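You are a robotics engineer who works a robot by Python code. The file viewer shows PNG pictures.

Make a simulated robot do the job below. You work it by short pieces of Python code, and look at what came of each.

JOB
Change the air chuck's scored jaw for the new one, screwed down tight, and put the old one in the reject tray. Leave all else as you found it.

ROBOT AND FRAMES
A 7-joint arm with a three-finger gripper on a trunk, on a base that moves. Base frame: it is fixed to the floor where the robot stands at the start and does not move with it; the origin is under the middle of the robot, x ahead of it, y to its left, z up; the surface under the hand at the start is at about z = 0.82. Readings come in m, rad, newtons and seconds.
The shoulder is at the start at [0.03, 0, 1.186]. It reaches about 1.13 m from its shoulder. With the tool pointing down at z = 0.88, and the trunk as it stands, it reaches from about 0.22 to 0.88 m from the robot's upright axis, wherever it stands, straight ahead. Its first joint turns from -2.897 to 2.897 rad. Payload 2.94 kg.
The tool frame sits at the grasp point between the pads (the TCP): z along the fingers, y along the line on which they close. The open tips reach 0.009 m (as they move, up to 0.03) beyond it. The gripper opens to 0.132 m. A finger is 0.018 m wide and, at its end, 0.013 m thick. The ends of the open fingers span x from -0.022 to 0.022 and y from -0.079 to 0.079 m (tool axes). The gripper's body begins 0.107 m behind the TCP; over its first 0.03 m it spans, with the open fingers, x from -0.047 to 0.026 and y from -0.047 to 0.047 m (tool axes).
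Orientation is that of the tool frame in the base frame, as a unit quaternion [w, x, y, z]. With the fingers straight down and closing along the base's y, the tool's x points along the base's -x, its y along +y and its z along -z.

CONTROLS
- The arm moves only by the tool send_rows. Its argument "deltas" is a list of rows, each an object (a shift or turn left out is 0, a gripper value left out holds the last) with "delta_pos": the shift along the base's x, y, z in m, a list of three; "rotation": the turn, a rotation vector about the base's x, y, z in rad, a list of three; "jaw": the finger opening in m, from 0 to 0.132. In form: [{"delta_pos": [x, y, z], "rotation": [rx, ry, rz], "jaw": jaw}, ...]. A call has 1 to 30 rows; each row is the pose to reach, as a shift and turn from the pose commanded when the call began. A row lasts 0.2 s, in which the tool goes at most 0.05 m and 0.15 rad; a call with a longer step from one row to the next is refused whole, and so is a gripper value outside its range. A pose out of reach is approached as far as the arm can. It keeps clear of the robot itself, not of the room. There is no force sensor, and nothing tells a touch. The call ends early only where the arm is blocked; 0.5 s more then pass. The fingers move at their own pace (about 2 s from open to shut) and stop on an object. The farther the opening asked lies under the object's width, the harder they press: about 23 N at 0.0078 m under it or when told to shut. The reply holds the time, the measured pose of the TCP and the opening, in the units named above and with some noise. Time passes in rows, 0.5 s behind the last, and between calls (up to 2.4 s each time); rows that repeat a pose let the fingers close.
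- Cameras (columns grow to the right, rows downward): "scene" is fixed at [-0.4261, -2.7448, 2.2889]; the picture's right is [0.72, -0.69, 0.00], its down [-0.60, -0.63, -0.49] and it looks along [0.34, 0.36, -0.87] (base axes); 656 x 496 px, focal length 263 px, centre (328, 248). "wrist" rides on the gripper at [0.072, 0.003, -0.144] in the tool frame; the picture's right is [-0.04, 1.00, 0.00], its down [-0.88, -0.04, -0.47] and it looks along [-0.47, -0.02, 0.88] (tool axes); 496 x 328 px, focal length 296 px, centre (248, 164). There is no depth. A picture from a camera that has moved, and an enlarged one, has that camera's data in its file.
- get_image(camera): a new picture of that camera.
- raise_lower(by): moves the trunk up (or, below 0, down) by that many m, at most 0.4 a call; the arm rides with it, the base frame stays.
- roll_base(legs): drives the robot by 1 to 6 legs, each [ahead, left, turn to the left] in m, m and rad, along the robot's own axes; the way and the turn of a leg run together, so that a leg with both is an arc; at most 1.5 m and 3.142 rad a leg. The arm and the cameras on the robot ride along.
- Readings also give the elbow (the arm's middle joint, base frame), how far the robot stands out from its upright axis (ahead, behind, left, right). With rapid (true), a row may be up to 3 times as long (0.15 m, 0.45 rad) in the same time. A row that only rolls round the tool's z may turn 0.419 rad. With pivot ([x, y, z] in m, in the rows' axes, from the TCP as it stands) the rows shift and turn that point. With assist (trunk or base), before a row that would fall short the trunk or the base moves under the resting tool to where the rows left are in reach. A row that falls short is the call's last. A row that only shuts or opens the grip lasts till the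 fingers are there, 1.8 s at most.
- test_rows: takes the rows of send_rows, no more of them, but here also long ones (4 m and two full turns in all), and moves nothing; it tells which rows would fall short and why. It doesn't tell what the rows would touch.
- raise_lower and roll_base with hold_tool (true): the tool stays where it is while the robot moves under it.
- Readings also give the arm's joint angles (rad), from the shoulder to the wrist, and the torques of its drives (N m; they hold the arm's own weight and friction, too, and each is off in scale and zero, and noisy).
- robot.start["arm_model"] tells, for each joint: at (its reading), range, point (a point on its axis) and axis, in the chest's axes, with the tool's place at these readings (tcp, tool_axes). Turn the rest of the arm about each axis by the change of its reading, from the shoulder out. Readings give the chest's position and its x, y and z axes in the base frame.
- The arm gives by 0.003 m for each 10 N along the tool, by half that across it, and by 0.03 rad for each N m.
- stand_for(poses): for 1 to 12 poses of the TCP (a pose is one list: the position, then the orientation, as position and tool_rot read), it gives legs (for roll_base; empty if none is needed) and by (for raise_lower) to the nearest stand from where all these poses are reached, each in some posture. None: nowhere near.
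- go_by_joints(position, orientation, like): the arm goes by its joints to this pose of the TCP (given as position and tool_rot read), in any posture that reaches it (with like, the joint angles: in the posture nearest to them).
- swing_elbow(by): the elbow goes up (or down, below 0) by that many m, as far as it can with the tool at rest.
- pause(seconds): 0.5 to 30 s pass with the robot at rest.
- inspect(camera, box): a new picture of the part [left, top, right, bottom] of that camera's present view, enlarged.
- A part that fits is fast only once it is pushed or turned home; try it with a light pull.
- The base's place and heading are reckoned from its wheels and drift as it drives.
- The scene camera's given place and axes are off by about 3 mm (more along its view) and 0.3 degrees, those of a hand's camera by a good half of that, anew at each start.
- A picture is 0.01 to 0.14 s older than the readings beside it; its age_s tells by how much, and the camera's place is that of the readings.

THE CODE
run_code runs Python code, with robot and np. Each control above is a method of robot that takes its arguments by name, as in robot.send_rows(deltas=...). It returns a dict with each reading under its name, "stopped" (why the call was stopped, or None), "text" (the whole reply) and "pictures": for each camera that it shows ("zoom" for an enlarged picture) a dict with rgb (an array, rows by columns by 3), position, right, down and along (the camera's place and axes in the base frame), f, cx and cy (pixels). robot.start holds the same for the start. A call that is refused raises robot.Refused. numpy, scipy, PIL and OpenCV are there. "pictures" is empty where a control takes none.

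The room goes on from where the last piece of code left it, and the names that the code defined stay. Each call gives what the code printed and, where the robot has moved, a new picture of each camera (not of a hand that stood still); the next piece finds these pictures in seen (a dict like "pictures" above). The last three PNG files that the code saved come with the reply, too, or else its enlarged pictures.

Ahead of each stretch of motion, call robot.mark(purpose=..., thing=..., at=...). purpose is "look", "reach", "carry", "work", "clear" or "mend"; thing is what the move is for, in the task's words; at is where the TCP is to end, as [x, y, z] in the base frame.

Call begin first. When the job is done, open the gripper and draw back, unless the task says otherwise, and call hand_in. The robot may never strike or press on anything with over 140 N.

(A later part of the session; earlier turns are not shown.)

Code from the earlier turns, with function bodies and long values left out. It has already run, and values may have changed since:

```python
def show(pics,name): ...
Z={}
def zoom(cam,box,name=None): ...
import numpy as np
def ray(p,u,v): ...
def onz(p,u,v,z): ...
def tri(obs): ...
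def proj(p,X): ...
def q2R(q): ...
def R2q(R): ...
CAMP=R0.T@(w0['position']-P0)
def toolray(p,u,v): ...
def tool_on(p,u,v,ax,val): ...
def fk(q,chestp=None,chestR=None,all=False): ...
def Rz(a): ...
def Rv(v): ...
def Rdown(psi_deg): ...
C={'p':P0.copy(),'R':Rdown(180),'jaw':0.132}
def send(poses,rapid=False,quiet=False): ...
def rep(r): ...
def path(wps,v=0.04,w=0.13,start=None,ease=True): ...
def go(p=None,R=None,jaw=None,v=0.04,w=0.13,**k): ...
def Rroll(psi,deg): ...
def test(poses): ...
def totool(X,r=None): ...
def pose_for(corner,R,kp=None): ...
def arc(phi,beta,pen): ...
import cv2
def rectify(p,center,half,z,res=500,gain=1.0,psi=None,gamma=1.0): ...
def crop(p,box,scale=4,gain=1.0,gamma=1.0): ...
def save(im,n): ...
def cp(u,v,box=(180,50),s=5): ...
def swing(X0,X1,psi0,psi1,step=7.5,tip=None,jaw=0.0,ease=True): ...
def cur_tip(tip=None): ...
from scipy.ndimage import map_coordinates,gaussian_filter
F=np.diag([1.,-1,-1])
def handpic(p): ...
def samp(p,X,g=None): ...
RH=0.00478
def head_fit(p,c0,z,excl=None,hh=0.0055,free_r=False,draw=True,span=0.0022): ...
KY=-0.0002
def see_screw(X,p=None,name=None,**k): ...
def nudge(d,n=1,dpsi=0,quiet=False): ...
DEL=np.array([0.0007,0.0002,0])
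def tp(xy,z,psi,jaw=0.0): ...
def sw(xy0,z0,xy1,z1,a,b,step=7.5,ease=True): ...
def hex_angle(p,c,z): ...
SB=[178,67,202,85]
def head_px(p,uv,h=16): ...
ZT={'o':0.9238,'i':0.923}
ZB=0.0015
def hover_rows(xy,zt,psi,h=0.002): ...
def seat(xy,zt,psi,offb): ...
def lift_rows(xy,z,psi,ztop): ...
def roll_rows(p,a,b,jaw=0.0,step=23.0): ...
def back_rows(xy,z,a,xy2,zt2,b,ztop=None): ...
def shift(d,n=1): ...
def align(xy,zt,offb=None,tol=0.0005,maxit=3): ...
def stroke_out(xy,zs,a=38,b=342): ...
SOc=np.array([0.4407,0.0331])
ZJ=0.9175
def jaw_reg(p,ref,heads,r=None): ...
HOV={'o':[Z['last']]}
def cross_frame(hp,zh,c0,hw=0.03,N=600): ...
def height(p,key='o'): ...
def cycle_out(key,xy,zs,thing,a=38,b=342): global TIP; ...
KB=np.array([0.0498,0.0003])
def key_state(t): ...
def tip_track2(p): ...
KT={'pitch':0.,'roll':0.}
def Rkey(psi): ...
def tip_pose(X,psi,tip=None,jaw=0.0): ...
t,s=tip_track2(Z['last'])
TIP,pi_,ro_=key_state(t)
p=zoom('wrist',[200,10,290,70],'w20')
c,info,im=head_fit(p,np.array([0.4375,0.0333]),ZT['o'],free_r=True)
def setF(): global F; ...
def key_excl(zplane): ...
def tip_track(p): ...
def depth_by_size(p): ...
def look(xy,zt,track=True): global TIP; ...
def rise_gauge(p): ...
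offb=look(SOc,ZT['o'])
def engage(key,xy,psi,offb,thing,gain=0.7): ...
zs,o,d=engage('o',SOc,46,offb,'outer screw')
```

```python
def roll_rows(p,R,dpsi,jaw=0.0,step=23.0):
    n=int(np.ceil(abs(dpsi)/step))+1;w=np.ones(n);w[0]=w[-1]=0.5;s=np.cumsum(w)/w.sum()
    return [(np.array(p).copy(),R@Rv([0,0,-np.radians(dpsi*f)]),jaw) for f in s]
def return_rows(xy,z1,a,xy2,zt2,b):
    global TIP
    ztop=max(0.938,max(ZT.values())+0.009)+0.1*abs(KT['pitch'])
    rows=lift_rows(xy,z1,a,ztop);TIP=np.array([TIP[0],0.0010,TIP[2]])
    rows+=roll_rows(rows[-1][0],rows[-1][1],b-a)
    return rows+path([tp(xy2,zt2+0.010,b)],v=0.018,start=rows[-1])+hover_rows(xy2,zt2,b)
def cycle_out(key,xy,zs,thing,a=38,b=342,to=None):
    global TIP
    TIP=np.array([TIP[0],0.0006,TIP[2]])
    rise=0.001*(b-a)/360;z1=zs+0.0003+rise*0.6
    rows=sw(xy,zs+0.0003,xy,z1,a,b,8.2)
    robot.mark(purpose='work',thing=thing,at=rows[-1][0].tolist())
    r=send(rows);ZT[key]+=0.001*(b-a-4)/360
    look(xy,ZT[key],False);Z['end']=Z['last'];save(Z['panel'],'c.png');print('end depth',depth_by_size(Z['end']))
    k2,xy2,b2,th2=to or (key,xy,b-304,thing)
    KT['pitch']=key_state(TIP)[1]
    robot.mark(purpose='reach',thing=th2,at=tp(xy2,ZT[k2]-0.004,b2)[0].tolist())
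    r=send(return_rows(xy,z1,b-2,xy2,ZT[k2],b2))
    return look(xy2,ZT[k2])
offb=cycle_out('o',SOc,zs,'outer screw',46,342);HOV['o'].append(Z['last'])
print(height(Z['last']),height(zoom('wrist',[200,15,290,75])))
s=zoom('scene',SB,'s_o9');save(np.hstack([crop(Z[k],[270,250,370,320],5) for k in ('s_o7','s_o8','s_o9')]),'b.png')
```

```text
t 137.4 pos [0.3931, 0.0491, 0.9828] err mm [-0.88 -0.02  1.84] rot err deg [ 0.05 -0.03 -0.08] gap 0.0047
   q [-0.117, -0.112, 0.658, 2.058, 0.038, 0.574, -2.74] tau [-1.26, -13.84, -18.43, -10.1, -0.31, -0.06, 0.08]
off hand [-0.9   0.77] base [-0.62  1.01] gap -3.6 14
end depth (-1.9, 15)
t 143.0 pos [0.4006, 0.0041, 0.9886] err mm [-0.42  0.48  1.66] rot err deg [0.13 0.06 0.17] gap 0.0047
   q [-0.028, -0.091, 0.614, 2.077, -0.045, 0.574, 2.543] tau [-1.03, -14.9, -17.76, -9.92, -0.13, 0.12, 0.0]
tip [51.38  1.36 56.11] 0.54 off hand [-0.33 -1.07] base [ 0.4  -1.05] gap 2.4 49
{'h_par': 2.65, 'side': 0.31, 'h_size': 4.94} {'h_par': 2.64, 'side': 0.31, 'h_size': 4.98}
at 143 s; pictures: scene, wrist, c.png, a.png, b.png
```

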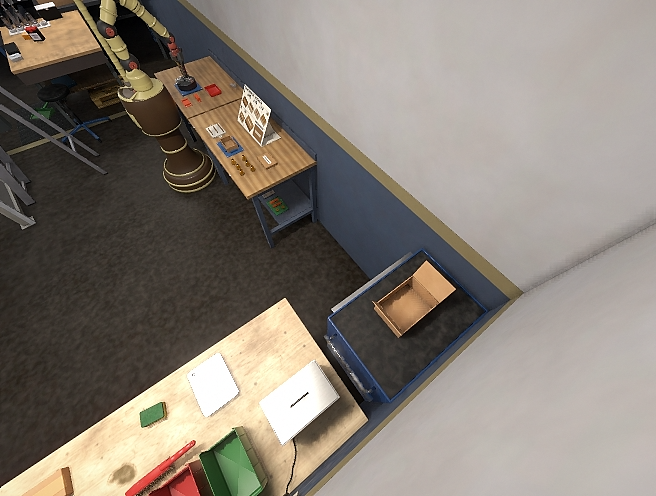

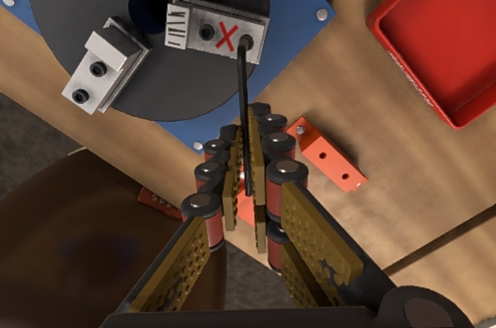

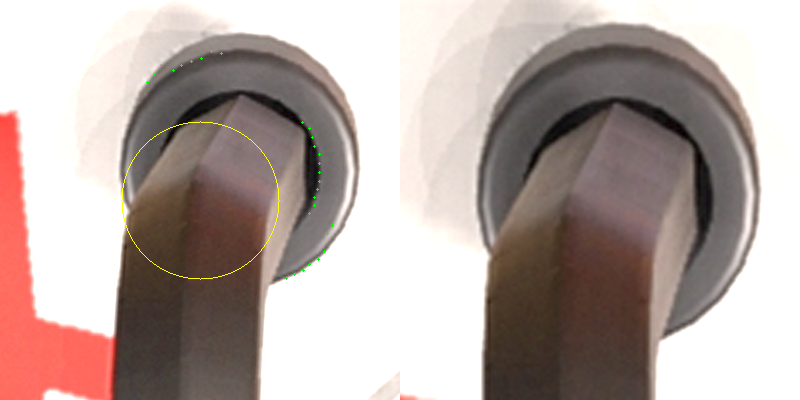

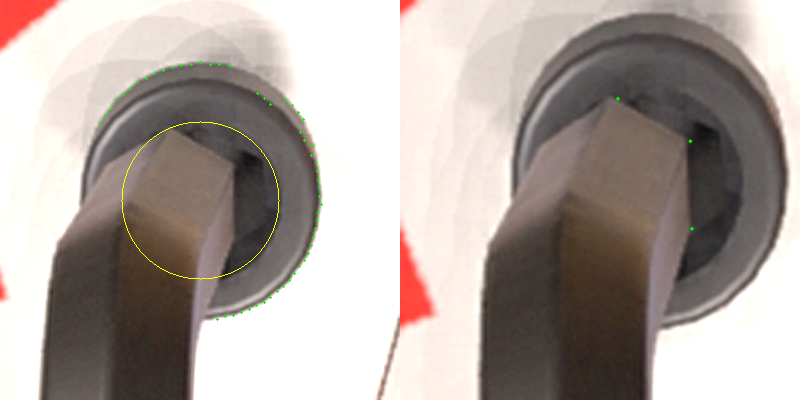

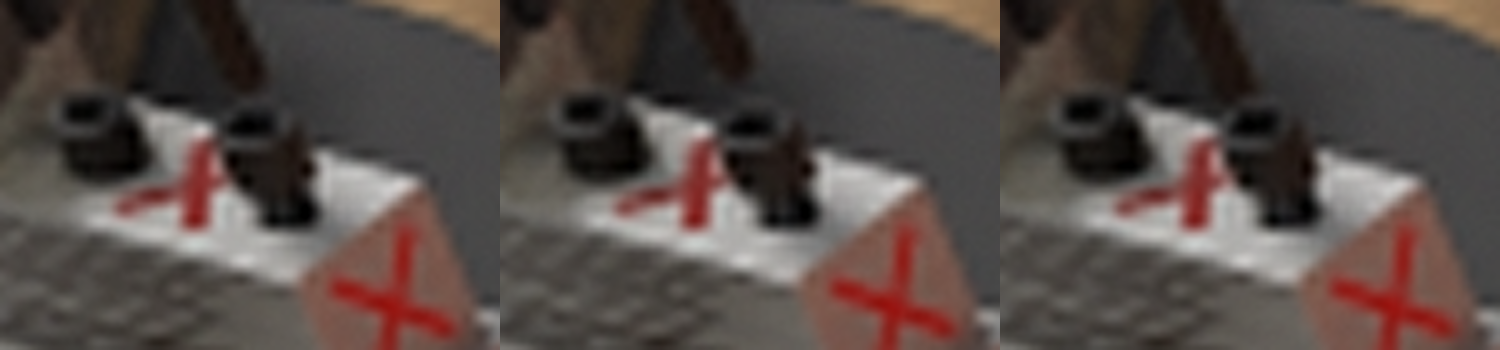

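```python
ZT['o']=0.9276
SIc=np.array([0.4307,0.0570])
robot.mark(purpose='reach',thing='inner screw',at=tp(SIc,ZT['i']-0.004,59.5)[0].tolist())
r=send([tp(SOc,0.933,39)]+sw(SOc,0.934,SIc,0.932,39,59.5,5)+hover_rows(SIc,ZT['i'],59.5))
offb=look(SIc,ZT['i']);print(depth_by_size(Z['last']),rise_gauge(Z['last']))
save(crop(Z['last'],[0,0,496,328],2,1.5,0.8),'b.png')
```

```text
t 145.3 pos [0.4042, 0.0167, 0.9844] err mm [-0.01  1.6   2.55] rot err deg [-0.21  0.12 -0.37] gap 0.0047
   q [-0.068, -0.08, 0.618, 2.072, -0.075, 0.559, 2.243] tau [-1.56, -15.02, -17.78, -9.9, -0.19, -0.1, -0.05]
tip [51.5   1.36 55.93] 0.43 off hand [-0.54  0.42] base [-0.64 -0.25] gap 3.3 35
(-1.4, 36) {'head': np.complex128(7.907+8.79j), 'cam': np.complex128(36.69+1.42j), 'r': np.float64(4.613), 'ang': np.float64(8.43), 'sz': np.float64(5.94)}
at 145 s; pictures: scene, wrist, a.png, b.png
```

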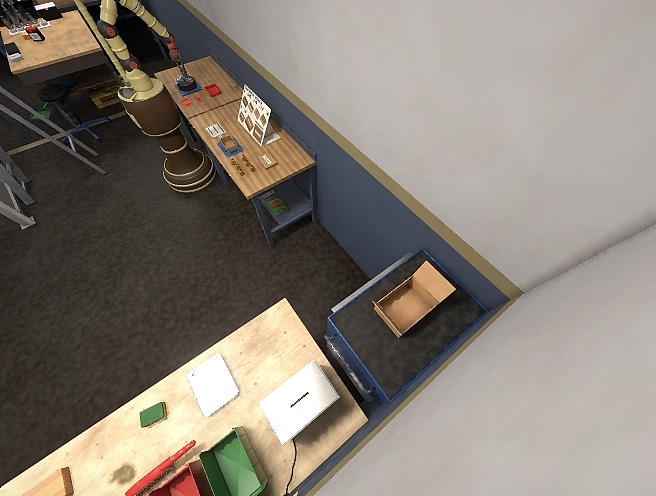

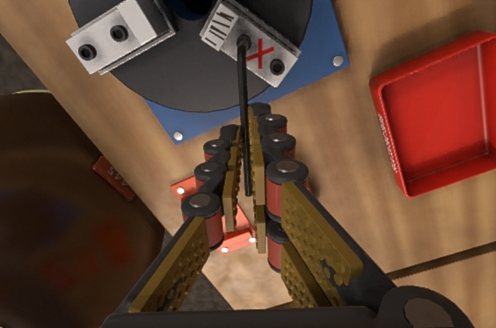

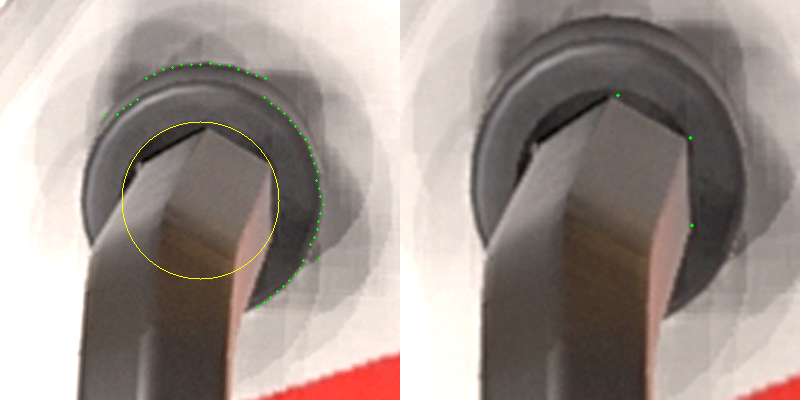

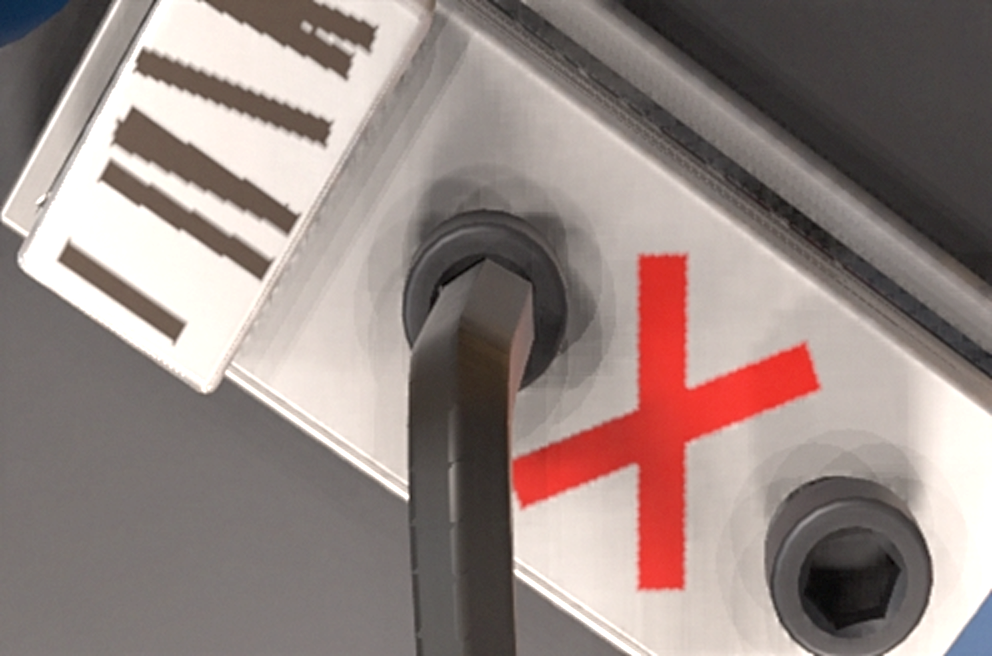

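```python
zs,o,d=engage('i',SIc,59.5,offb,'inner screw');rep(C['r'])
if d>2.5 and np.linalg.norm(o)<0.0007:
    TIP=np.array([TIP[0],0.0006,TIP[2]])
    robot.mark(purpose='work',thing='inner screw',at=tp(SIc,zs,342)[0].tolist())
    r=send([tp(SIc,zs+0.0003,a) for a in (61.5,64,66)])
    look(SIc,ZT['i'],False);save(zoom('wrist',[150,25,340,205])['rgb'],'c.png')
```

```text
off hand [0.1  0.29] base [-0.2   0.23] gap -3.6 34
depth by size (5.4, 34)
t 146.4 pos [0.4036, 0.0139, 0.9775] err mm [-0.16 -1.02  1.82] rot err deg [-0.05  0.08 -0.01] gap 0.0047
   q [-0.065, -0.065, 0.628, 2.072, -0.073, 0.531, 2.231] tau [-0.97, -15.37, -17.76, -8.94, -0.1, 0.04, -0.03]
t 147.3 pos [0.4097, 0.012, 0.9771] err mm [-0.06  0.06  1.12] rot err deg [-0.38 -0.05 -0.17] gap 0.0047
   q [-0.061, -0.059, 0.627, 2.063, -0.086, 0.529, 2.128] tau [-1.1, -16.16, -17.88, -9.36, -0.31, -0.07, -0.07]
off hand [0.21 0.05] base [0.04 0.22] gap -4.0 43
at 147 s; pictures: scene, wrist, a.png, c.png
```

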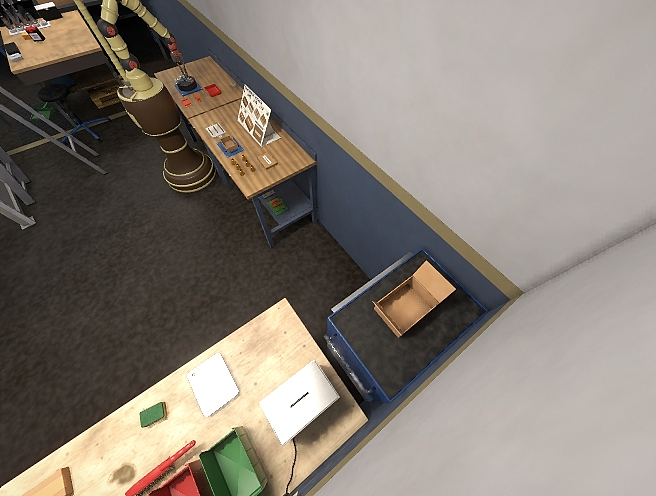

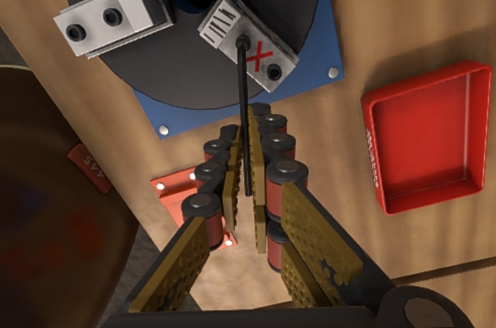

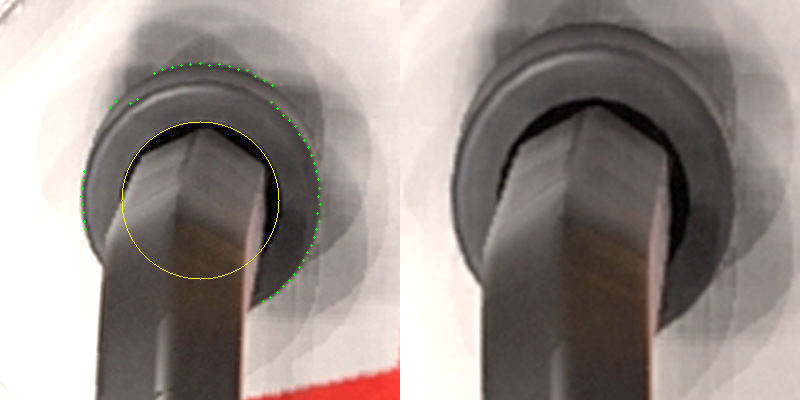

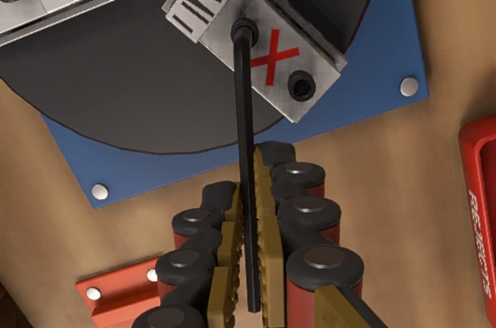

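```python
r=send([tp(SIc,zs+0.0003,a) for a in (68,70,72)])
look(SIc,ZT['i'],False);save(zoom('wrist',[150,25,340,205])['rgb'],'c.png')
```

```text
t 148.3 pos [0.4133, 0.0106, 0.9774] err mm [-1.29  0.6   1.42] rot err deg [-0.1  -0.06 -0.23] gap 0.0047
   q [-0.052, -0.051, 0.623, 2.056, -0.084, 0.527, 2.016] tau [-0.4, -15.3, -18.4, -9.28, -0.47, 0.4, -0.24]
off hand [0.16 0.1 ] base [-0.04  0.18] gap -3.7 44
at 148 s; pictures: scene, wrist, a.png, c.png
```

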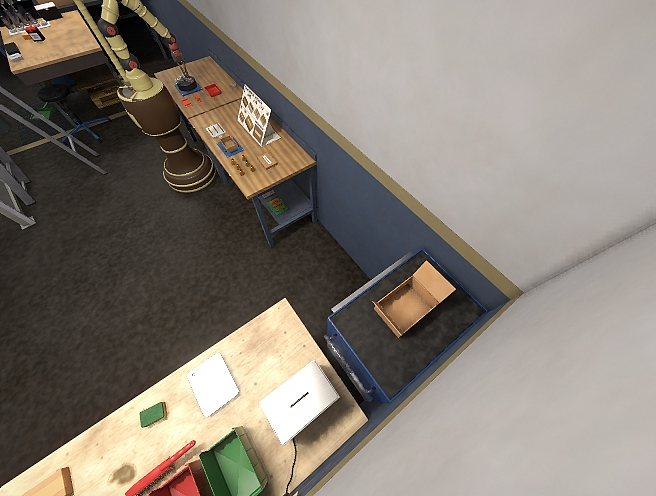

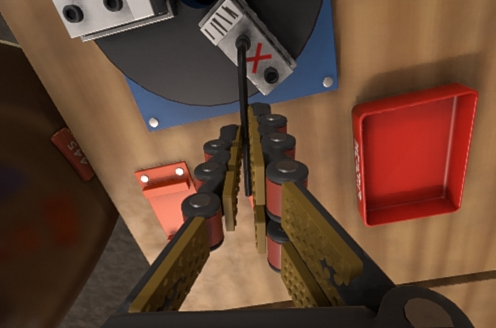

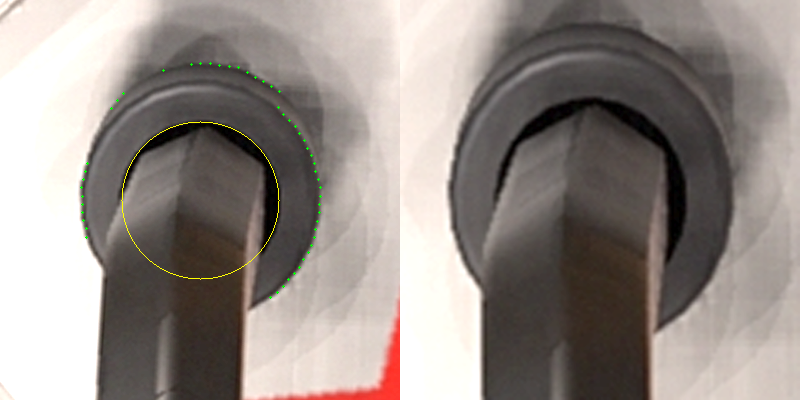

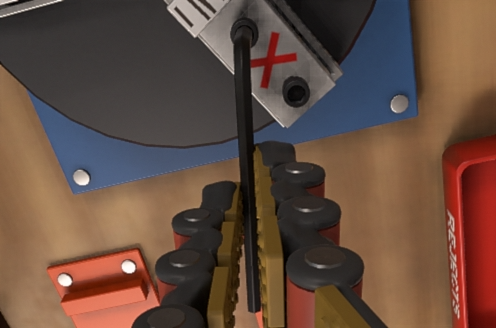

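```python
r=send([tp(SIc,zs+0.0003,a) for a in (74,76,78)])
look(SIc,ZT['i'],False)
r=send([tp(SIc,zs+0.0003,a) for a in (81,85,89)])
look(SIc,ZT['i'],False);save(zoom('wrist',[150,25,340,205])['rgb'],'c.png')
```

```text
t 149.3 pos [0.42, 0.0085, 0.9771] err mm [ 0.41 -0.08  1.12] rot err deg [-0.09 -0.1  -0.18] gap 0.0047
   q [-0.049, -0.042, 0.62, 2.047, -0.084, 0.525, 1.902] tau [-1.54, -14.61, -17.27, -9.21, 0.01, -0.19, 0.0]
off hand [0.22 0.12] base [-0.07  0.24] gap -4.0 40
t 150.3 pos [0.429, 0.0078, 0.9781] err mm [-0.03  0.45  2.12] rot err deg [-0.3   0.07  0.19] gap 0.0047
   q [-0.049, -0.026, 0.614, 2.032, -0.093, 0.524, 1.716] tau [-2.53, -15.84, -17.51, -8.85, 0.25, -0.17, -0.02]
off hand [0.08 0.07] base [-0.06  0.08] gap -3.0 42
at 150 s; pictures: scene, wrist, a.png, c.png
```

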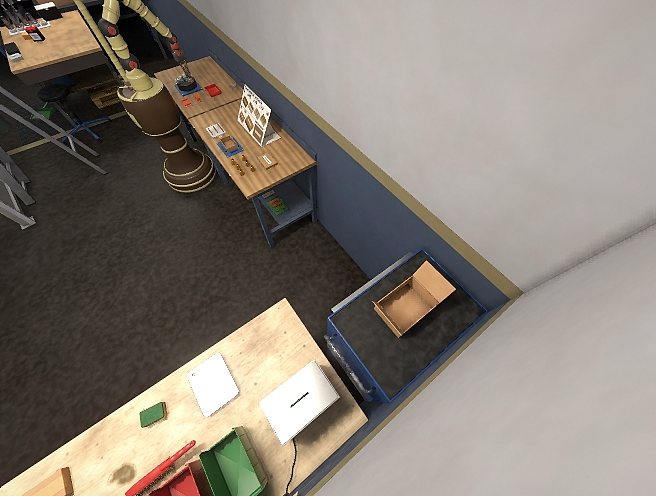

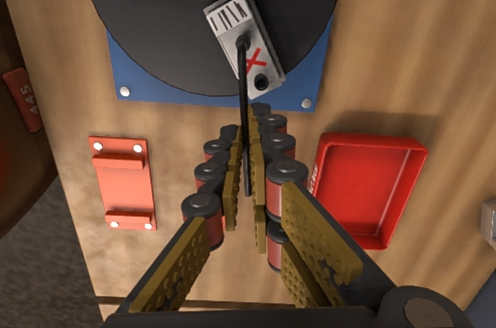

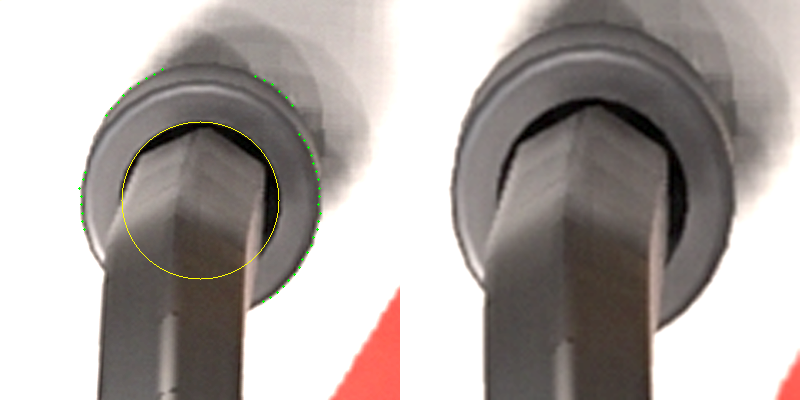

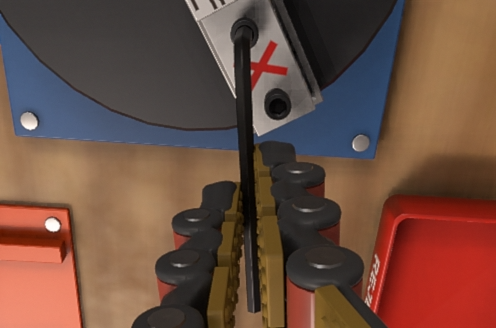

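```python
ZT['i']+=0.0001
offb=cycle_out('i',SIc,zs,'inner screw',89,342,to=('i',SIc,38,'inner screw'));HOV['i']=[Z['last']];print('==1',rise_gauge(Z['last']))
panels=[Z['panel']]
for i in range(2):
    zs,o,d=engage('i',SIc,38,offb,'inner screw');panels.append(Z['panel'])
    if d<2.5 or np.linalg.norm(o)>0.0008: print('not seated?');break
    offb=cycle_out('i',SIc,zs,'inner screw');HOV['i'].append(Z['last']);panels.append(Z['panel'])
    print('== stroke',len(HOV['i']),rise_gauge(Z['last']),ZT['i'])
    if np.linalg.norm(offb)>0.002: print('look');break
save(np.hstack([cv2.resize(p[:,400:],(300,300)) for p in panels]),'b.png')
```

```text
t 157.4 pos [0.3831, 0.074, 0.9788] err mm [-0.6   0.89  2.4 ] rot err deg [0.22 0.22 0.16] gap 0.0047
   q [-0.185, -0.093, 0.649, 2.08, 0.047, 0.548, -2.684] tau [-1.04, -15.69, -18.81, -10.65, -0.23, -0.8, -0.06]
off hand [-1.13  0.87] base [-0.8   1.18] gap -3.1 12
end depth (-44.0, 26)
t 162.9 pos [0.3915, 0.0286, 0.9845] err mm [0.35 0.98 1.67] rot err deg [-0.21  0.02 -0.04] gap 0.0047
   q [-0.098, -0.068, 0.59, 2.11, -0.058, 0.552, 2.627] tau [-1.39, -15.62, -17.18, -8.78, -0.2, -0.04, 0.05]
tip [51.52  1.28 55.89] 0.45 off hand [-0.63  0.72] base [-0.94  0.18] gap 2.2 33
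==1 {'head': np.complex128(7.418+8.812j), 'cam': np.complex128(33.19-9.38j), 'r': np.float64(4.131), 'ang': np.float64(29.76), 'sz': np.float64(5.949)}
off hand [0.21 0.04] base [0.14 0.16] gap -4.4 37
depth by size (5.9, 37)
t 172.5 pos [0.3839, 0.0719, 0.9801] err mm [-0.18 -1.09  2.5 ] rot err deg [-0.21  0.11  0.29] gap 0.0047
   q [-0.183, -0.07, 0.623, 2.093, 0.045, 0.541, -2.688] tau [-0.89, -14.26, -17.65, -10.09, -0.39, -0.58, -0.06]
off hand [ 0.02 -0.15] base [-0.03 -0.15] gap -3.0 36
end depth (-5.8, 37)
t 178.0 pos [0.3921, 0.0283, 0.988] err mm [0.94 0.67 4.34] rot err deg [ 0.07 -0.05 -0.04] gap 0.0047
   q [-0.096, -0.051, 0.569, 2.121, -0.052, 0.545, 2.62] tau [-1.19, -15.06, -17.45, -9.32, -0.02, 0.02, -0.01]
tip [51.35  0.8  56.14] 0.6 off hand [-1.62  0.46] base [-1.56 -0.63] gap 4.6 27
== stroke 2 {'head': np.complex128(7.351+9.415j), 'cam': np.complex128(33.49-9.66j), 'r': np.float64(4.51), 'ang': np.float64(29.69), 'sz': np.float64(5.896)} 0.924625
off hand [ 0.38 -0.12] base [0.37 0.14] gap -2.6 29
depth by size (-17.5, 38)
not seated?
at 179 s; pictures: scene, wrist, c.png, a.png, b.png
```

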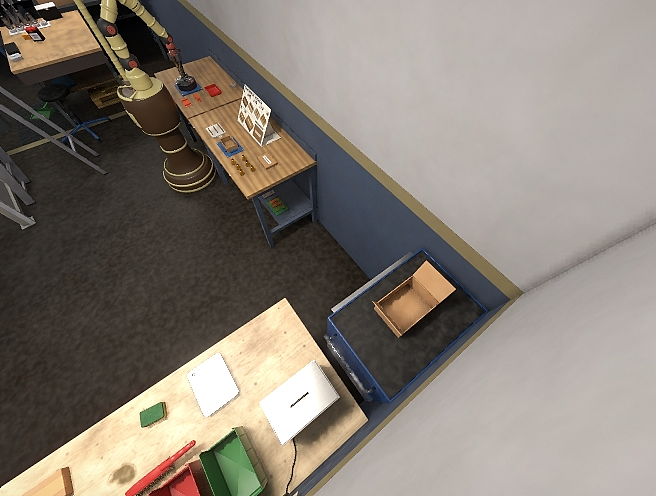

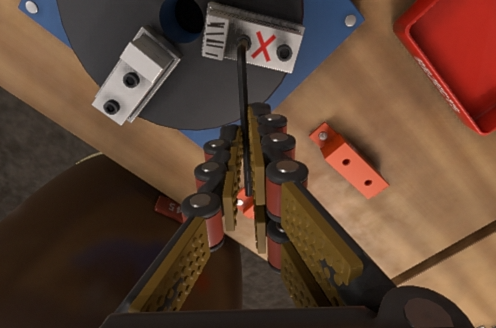

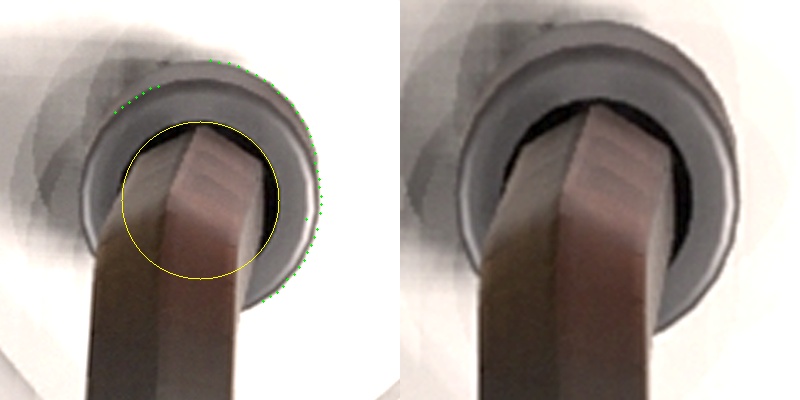

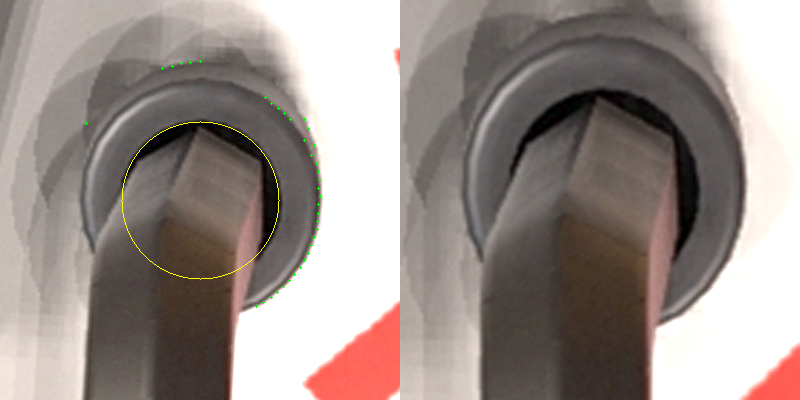

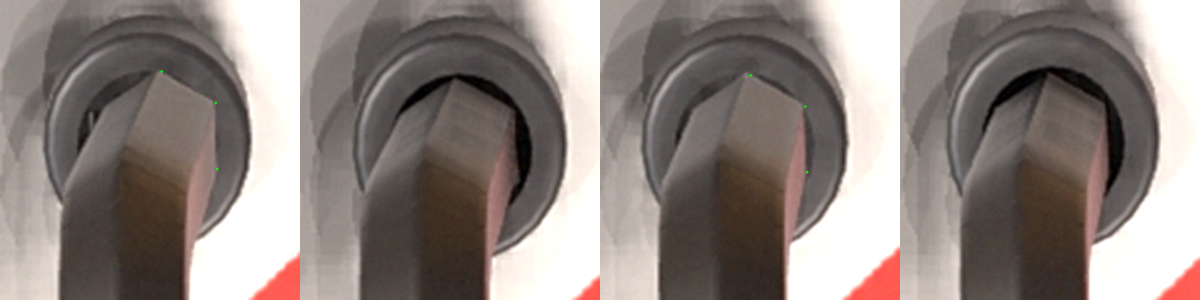

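```python
def head_hough(p,c0,z,excl=None,span=0.0025):
    g=np.log(gaussian_filter(p['rgb'].astype(float).mean(2),0.6)+10)
    th=np.radians(np.arange(0,360,4.));e=np.c_[np.cos(th),np.sin(th)];c=np.array(c0[:2],float)
    def val(G,r): 
        X=G+e*r;return samp(p,np.concatenate([X,np.full(X.shape[:-1]+(1,),z)],-1).reshape(-1,3),g).reshape(X.shape[:-1])
    for sp,st in ((span,0.0001),(0.0002,0.00002)):
        t=np.arange(-sp,sp+1e-9,st);G=np.stack(np.meshgrid(t,t,indexing='ij'),-1)[:,:,None,:]+c
        sc=0
        for r0,r1,w in ((0.00468,0.00492,1.0),(0.00303,0.00327,0.8)):
            d=np.clip(val(G,r1)-val(G,r0),-0.1,0.3)
            if excl is not None: d=d*(~excl((G+e*r0).reshape(-1,2))).reshape(d.shape)
            sc=sc+w*d.sum(-1)
        i,j=np.unravel_index(sc.argmax(),sc.shape);c=c+[t[i],t[j]]
    a=np.radians([28,32,-28,-32,-88,-92]);ee=np.c_[np.cos(a),np.sin(a)]
    gg=gaussian_filter(p['rgb'].astype(float).mean(2),0.5)
    ring=samp(p,np.c_[c+ee*0.0029,np.full(6,z)],gg);top=samp(p,np.c_[c+ee*0.0039,np.full(6,z)],gg)
    hw=0.008;im=rectify(p,c,hw,z,400,2.2,gamma=0.8).copy()
    for r in (0.00315,0.00478):
        for k in range(0,90,2): cv2.circle(im,(int(round(200-e[k,1]*r/hw*200)),int(round(200-e[k,0]*r/hw*200))),1,(255,255,0),-1)
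    return c,dict(score=round(float(sc.max()),1),dark=round(float(np.mean(ring/top)),2)),im
def key_excl2(zplane):
    hp=F@CAMP;T=F@TIP
    def ex(E):
        k=(hp[2]-zplane)/(hp[2]-T[2]-0.032);yc=hp[1]+(KY-hp[1])*k
        kt=(hp[2]-zplane)/(hp[2]-T[2]);tc=hp[:2]+(T[:2]-hp[:2])*kt
        return ((np.abs(E[:,1]-yc)<0.0025*k+0.0003)&(E[:,0]<tc[0]+0.001))|(np.linalg.norm(E-tc,axis=1)<0.0029)
    return ex
def look(xy,zt,track=True):
    global TIP,INFO
    setF();p=zoom('wrist',[200,15,290,75]);Z['last']=p;pp=[]
    if track:
        t,s,pp=tip_track(p)
        if s>0.25: TIP=t-[0.00008,0.00005,0]
        print('tip',np.round(TIP*1e3,2),round(s,2),end=' ')
    T=F@TIP;zh=zt-C['r']['position'][2]
    c,info,im=head_hough(handpic(p),T[:2],zh,key_excl2(zh))
    off=np.r_[c-T[:2],0];offb=C['R']@F.T@off;info['gap']=round(float(T[2]-zh)*1e3,1);INFO=info
    print('off hand',np.round(off[:2]*1e3,2),'base',np.round(offb[:2]*1e3,2),info)
    cr=crop(p,[180,100,300,220],4,2.0,0.8).copy()
    for q in pp: cv2.circle(cr,(int((q[0]-180)*4),int((q[1]-100)*4)),2,(0,255,0),-1)
    Z['panel']=np.hstack([im,cv2.resize(cr,(400,400))]);save(Z['panel'],'a.png');return offb
look(SIc,ZT['i'],False)
ims=[Z['panel'][:,:400]]
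for p in [Z['end']]+HOV['i']:
    T=F@TIP;zh=T[2]-0.002;c,info,im=head_hough(handpic(p),T[:2],zh,key_excl2(zh));print((c-T[:2])*1e3,info);ims.append(im)
save(np.hstack(ims),'a.png')
```

```text
off hand [ 0.42 -0.06] base [0.37 0.21] {'score': 26.8, 'dark': 0.08, 'gap': -2.6}
[-0.44 -0.02] {'score': 21.7, 'dark': 0.11}
[-0.44  0.28] {'score': 20.9, 'dark': 1.31}
[-0.52  0.38] {'score': 19.6, 'dark': 0.86}
at 179 s; pictures: a.png
```

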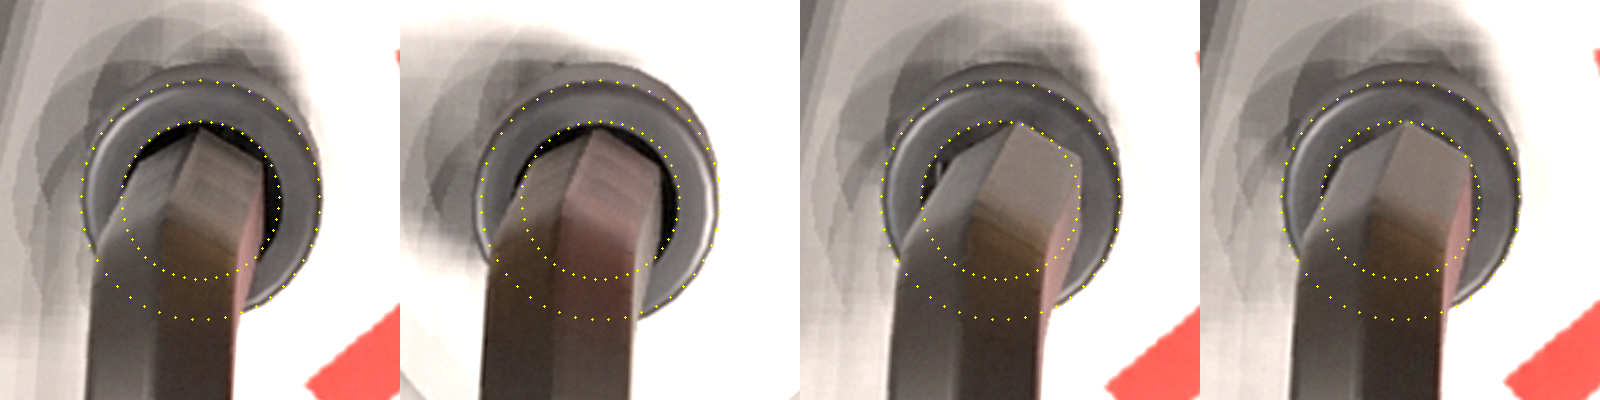

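```python
def engage(key,xy,psi,offb,thing,gain=0.75,depth=0.0038):
    robot.mark(purpose='reach',thing=thing,at=tp(xy,ZT[key]-0.004,psi)[0].tolist())
    t=cur_tip(TIP+DEL);a=t[:2]+offb[:2]*gain;zt=ZT[key]
    zb=np.clip(0.5*ZB+0.5*(zt+INFO['gap']*1e-3-t[2]),0.0008,0.003);zs=zt-depth-zb
    rows=([tp(a,zt+0.0015-zb,psi)] if np.linalg.norm(offb[:2])>0.0006 else [])+[tp(a,zt-zb,psi),tp(a,zt-0.002-zb,psi),tp(a,zs,psi)]
    r=send(rows,quiet=True);o=look(a,zt,False)
    ok=INFO['dark']<0.35 and INFO['gap']<-1.8
    return zt-depth-ZB,o,ok
def cycle_out(key,xy,zs,thing,a=38,b=342,to=None,back=True):
    global TIP
    TIP=np.array([TIP[0],0.0006,TIP[2]])
    rise=0.001*(b-a)/360;z1=zs+rise*0.6
    rows=sw(xy,zs,xy,z1,a,b,8.2)
    robot.mark(purpose='work',thing=thing,at=rows[-1][0].tolist())
    r=send(rows,quiet=True);ZT[key]+=0.001*(b-a-4)/360
    print('end: ',end='');look(xy,ZT[key],False);Z['end']=Z['last'];save(Z['panel'],'c.png')
    if INFO['dark']>0.4: raise RuntimeError('key out')
    if not back: return z1
    k2,xy2,b2,th2=to or (key,xy,b-304,thing)
    KT['pitch']=key_state(TIP)[1]
    robot.mark(purpose='reach',thing=th2,at=tp(xy2,ZT[k2]-0.004,b2)[0].tolist())
    r=send(return_rows(xy,z1,b-2,xy2,ZT[k2],b2),quiet=True)
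    return look(xy2,ZT[k2])
panels=[];zs=ZT['i']-0.0038-ZB
for i in range(3):
    offb=cycle_out('i',SIc,zs,'inner screw');HOV['i'].append(Z['last']);panels.append(Z['panel'])
    print('== stroke',len(HOV['i']),ZT['i'],C['r']['finger_gap'],C['r']['joint angles'])
    if np.linalg.norm(offb)>0.002: print('look');break
    zs,o,ok=engage('i',SIc,38,offb,'inner screw');panels.append(Z['panel'])
    if not ok: print('not seated?');break
save(np.hstack([cv2.resize(p[:,400:],(260,260)) for p in panels]),'b.png')
```

```text
end: off hand [ 0.56 -1.32] base [ 0.12 -1.43] {'score': 27.2, 'dark': 0.1, 'gap': -3.7}
tip [51.63  1.56 55.61] 0.61 off hand [-0.6  -0.02] base [-0.46 -0.39] {'score': 21.6, 'dark': 0.69, 'gap': 3.2}
== stroke 3 0.9254583333333334 0.0047 [-0.096, -0.045, 0.569, 2.128, -0.052, 0.529, 2.62]
off hand [0.04 0.08] base [-0.02  0.09] {'score': 17.9, 'dark': 0.06, 'gap': -2.8}
end: off hand [-0.1   0.18] base [-0.04  0.2 ] {'score': 20.0, 'dark': 0.07, 'gap': -2.7}
tip [51.27  0.9  56.14] 0.63 off hand [-0.54 -0.7 ] base [ 0.01 -0.88] {'score': 23.8, 'dark': 0.68, 'gap': 1.3}
== stroke 4 0.9262916666666667 0.0043 [-0.098, -0.021, 0.555, 2.131, -0.056, 0.52, 2.625]
off hand [ 0.28 -0.26] base [ 0.38 -0.03] {'score': 22.3, 'dark': 0.06, 'gap': -2.5}
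end: off hand [ 0.32 -1.34] base [-0.11 -1.37] {'score': 27.0, 'dark': 0.05, 'gap': -3.3}
tip [51.34  1.63 56.04] 0.58 off hand [0.48 0.38] base [0.14 0.59] {'score': 26.3, 'dark': 0.64, 'gap': 2.6}
== stroke 5 0.9271250000000001 0.0047 [-0.093, -0.031, 0.56, 2.136, -0.049, 0.515, 2.615]
off hand [ 0.3  -0.04] base [0.26 0.15] {'score': 25.3, 'dark': 0.09, 'gap': -2.8}
at 225 s; pictures: scene, wrist, c.png, a.png, b.png
```

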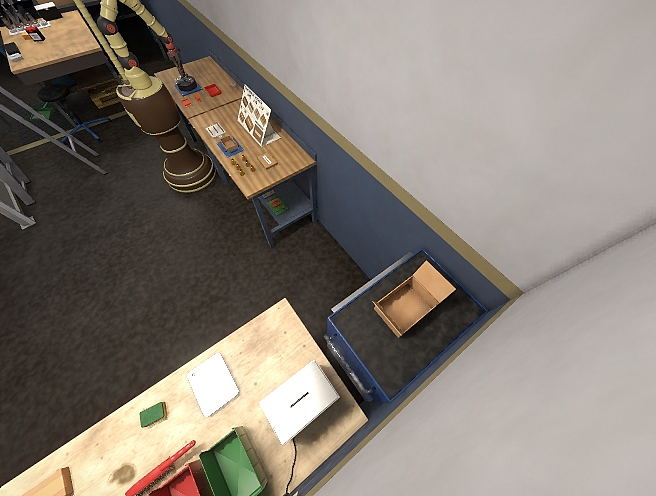

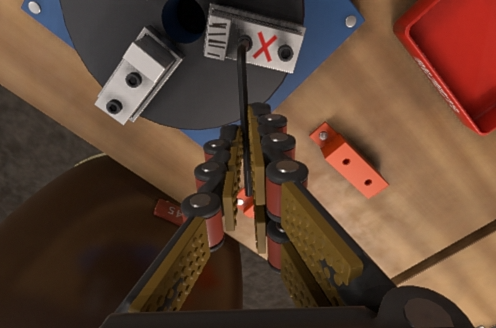

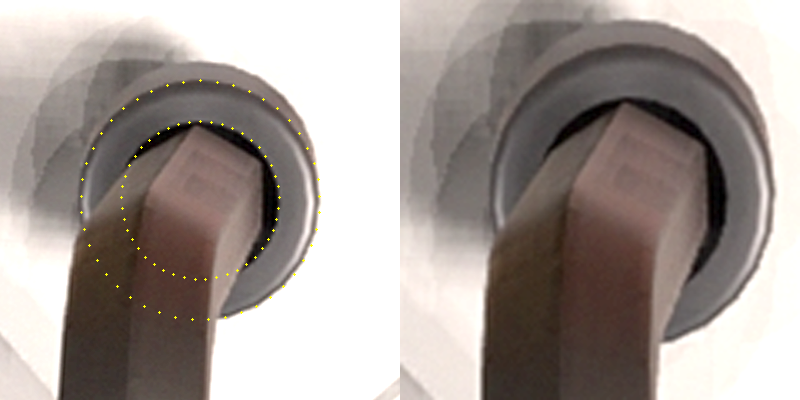

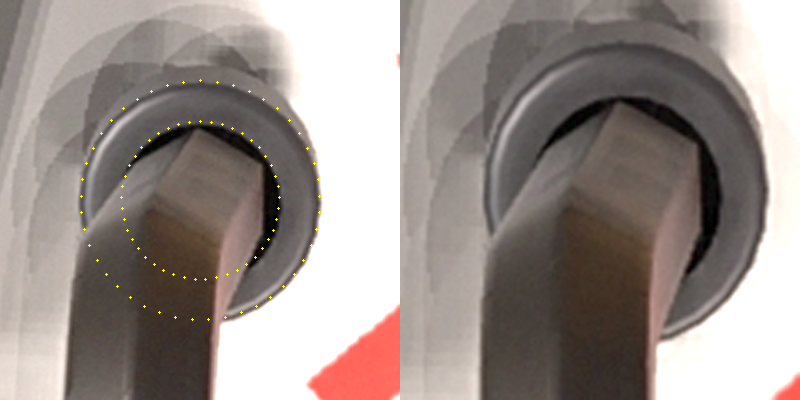

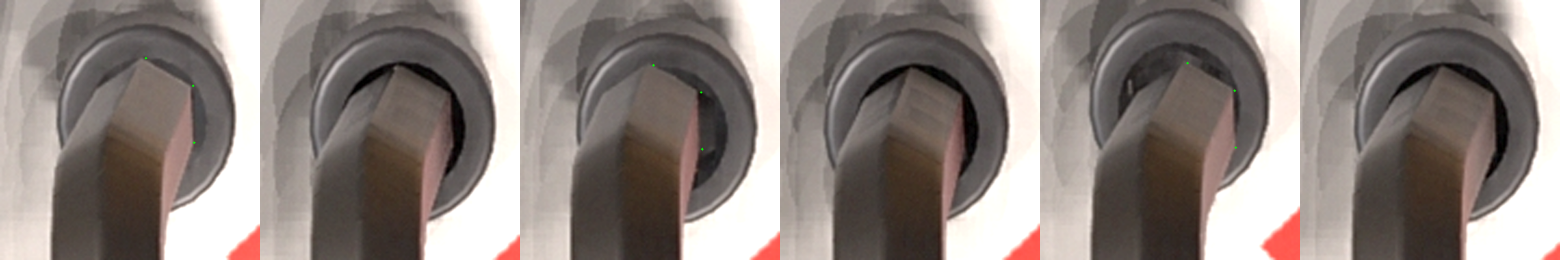

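```python
z1=cycle_out('i',SIc,zs,'inner screw',38,348,back=False)
ZT['i']=0.9276
robot.mark(purpose='clear',thing='inner screw',at=tp(SIc+[-0.004,-0.012],0.942,340)[0].tolist())
r=send([tp(SIc,z1+0.002,345),tp(SIc,z1+0.006,344),tp(SIc,0.934,344),tp(SIc+[-0.002,-0.005],0.939,343),tp(SIc+[-0.004,-0.012],0.942,342)])
p=zoom('wrist',[190,0,330,100],'w30')
s=zoom('scene',SB,'s_i6');save(np.hstack([crop(Z[k],[260,240,360,320],5) for k in ('s8','s_o9','s_i6')]),'b.png')
save(crop(p,[0,0,496,328],2,1.5,0.8),'a.png')
```

```text
end: off hand [ 0.36 -0.06] base [ 0.34 -0.13] {'score': 22.8, 'dark': 0.12, 'gap': -5.6}
t 234.9 pos [0.3802, 0.0603, 1.0024] err mm [ 0.32 -0.76  2.1 ] rot err deg [ 0.3   0.07 -0.08] gap 0.0049
   q [-0.152, -0.089, 0.581, 2.131, 0.047, 0.557, -2.714] tau [-2.12, -13.76, -17.34, -9.22, -0.04, 0.15, -0.05]
at 235 s; pictures: scene, wrist, c.png, b.png, a.png
```

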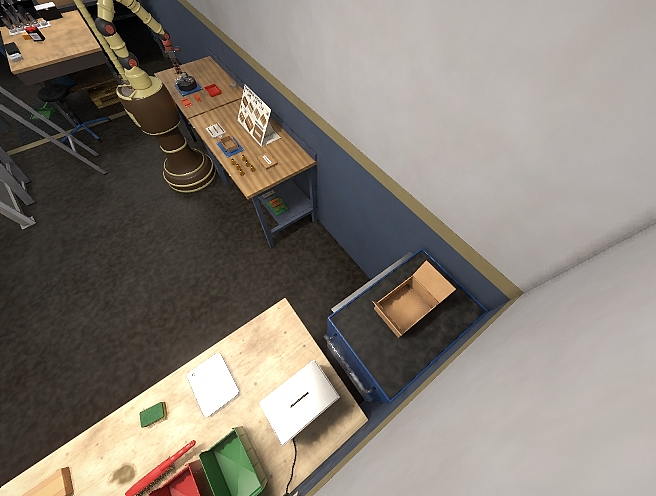

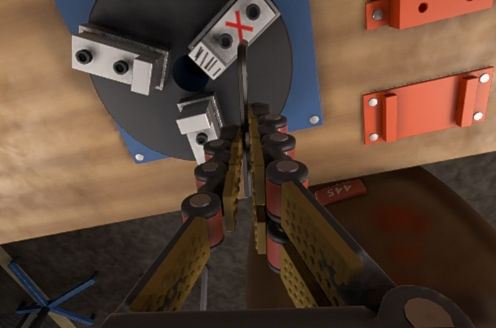

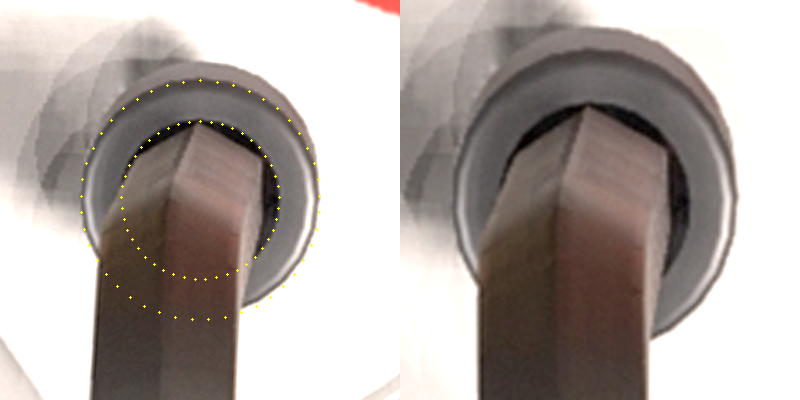

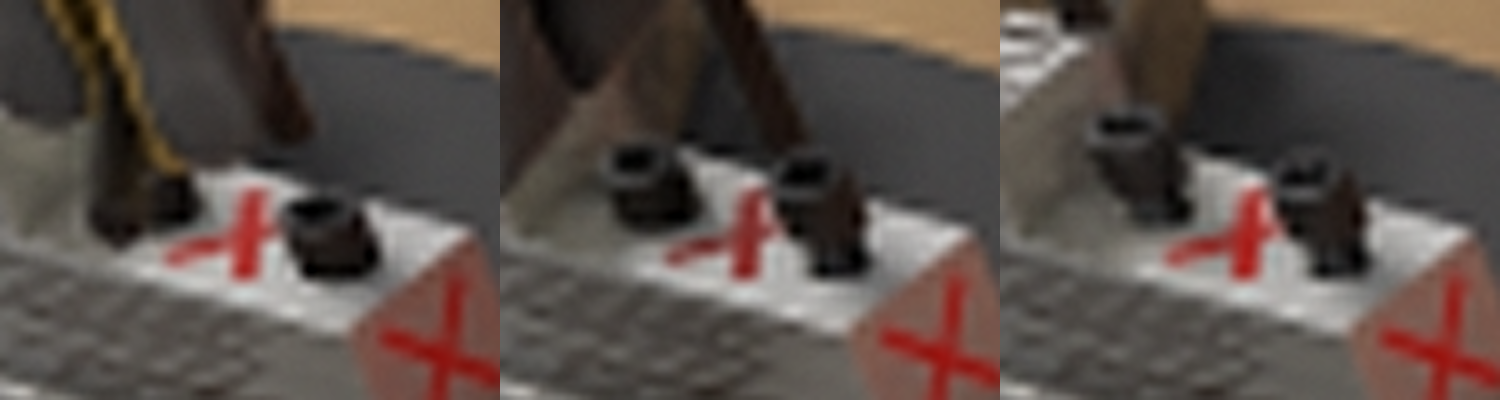

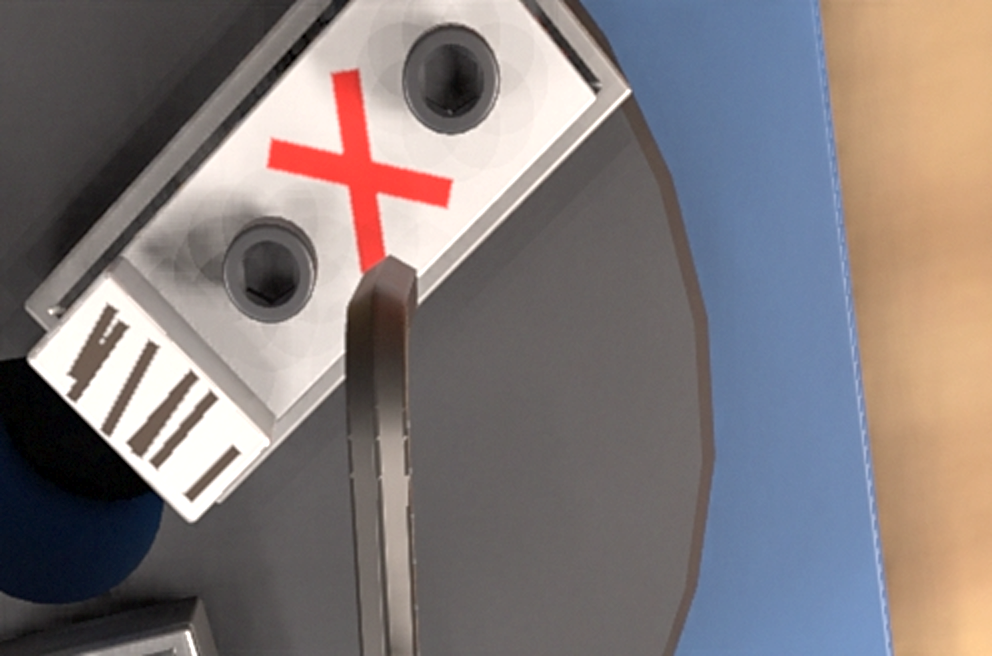

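```python
for i in range(3):
    p=zoom('wrist',[205,0,285,54])
    out=[]
    for X in (np.array([0.4390,0.0340]),np.array([0.4290,0.0580])):
        c,info,im=head_hough(p,X,0.9276,span=0.004);c2,inf2,im2=head_fit(p,c,0.9276,free_r=True,span=0.0007);out.append(im2);print(c,c2,inf2,end=' | ')
    print()
print(p['position'])
zc,ang,sz=cross_frame(p,ZJ,np.array([0.435,0.045]));print(zc,np.degrees(ang),sz)
q=Z['w7_c'];zc7,ang7,sz7=cross_frame(q,ZJ,np.array([0.436,0.044]));print(zc7,np.degrees(ang7),sz7)
for nm,pp,z,Xs,fr in (('then',q,0.923,[(0.4413,0.0319),(0.4313,0.0558)],(zc7,ang7,sz7)),('now',p,0.9276,[(0.4390,0.0340),(0.4290,0.0580)],(zc,ang,sz))):
    print(nm,[np.round((complex(*head_hough(pp,np.array(X),z,span=0.004)[0])-fr[0])*np.exp(-1j*fr[1])*1e3,2) for X in Xs])
save(np.hstack(out),'a.png')
av=np.mean([zoom('scene',SB)['rgb'].astype(float) for i in range(6)],0)
save(crop({'rgb':av.astype('u1')},[265,245,350,305],12,1.8,0.7),'b.png')
save(np.hstack(out),'a.png')
```

```text
[0.4387 0.0348] [0.4386 0.0348] {'n': 90, 'inl': 90, 'r': np.float64(4.756)} | [0.4286 0.0585] [0.4286 0.0585] {'n': 86, 'inl': 71, 'r': np.float64(4.807)} | 
[0.4387 0.0348] [0.4386 0.0348] {'n': 90, 'inl': 89, 'r': np.float64(4.759)} | [0.4286 0.0585] [0.4286 0.0585] {'n': 86, 'inl': 71, 'r': np.float64(4.809)} | 
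[0.4387 0.0348] [0.4386 0.0348] {'n': 90, 'inl': 89, 'r': np.float64(4.758)} | [0.4286 0.0585] [0.4286 0.0585] {'n': 86, 'inl': 71, 'r': np.float64(4.807)} | 
[0.4538 0.0326 1.1421]
(0.4333277793438711+0.046857410169777194j) -23.410309771025368 0.005838384540302002
(0.4362783823577844+0.043828658822053744j) -22.32473864290076 0.005890257276007815
then [np.complex128(9-9.22j), np.complex128(-9.16+9.05j)]
now [np.complex128(9.74-8.97j), np.complex128(-8.96+8.79j)]
at 235 s; pictures: b.png, a.png
```

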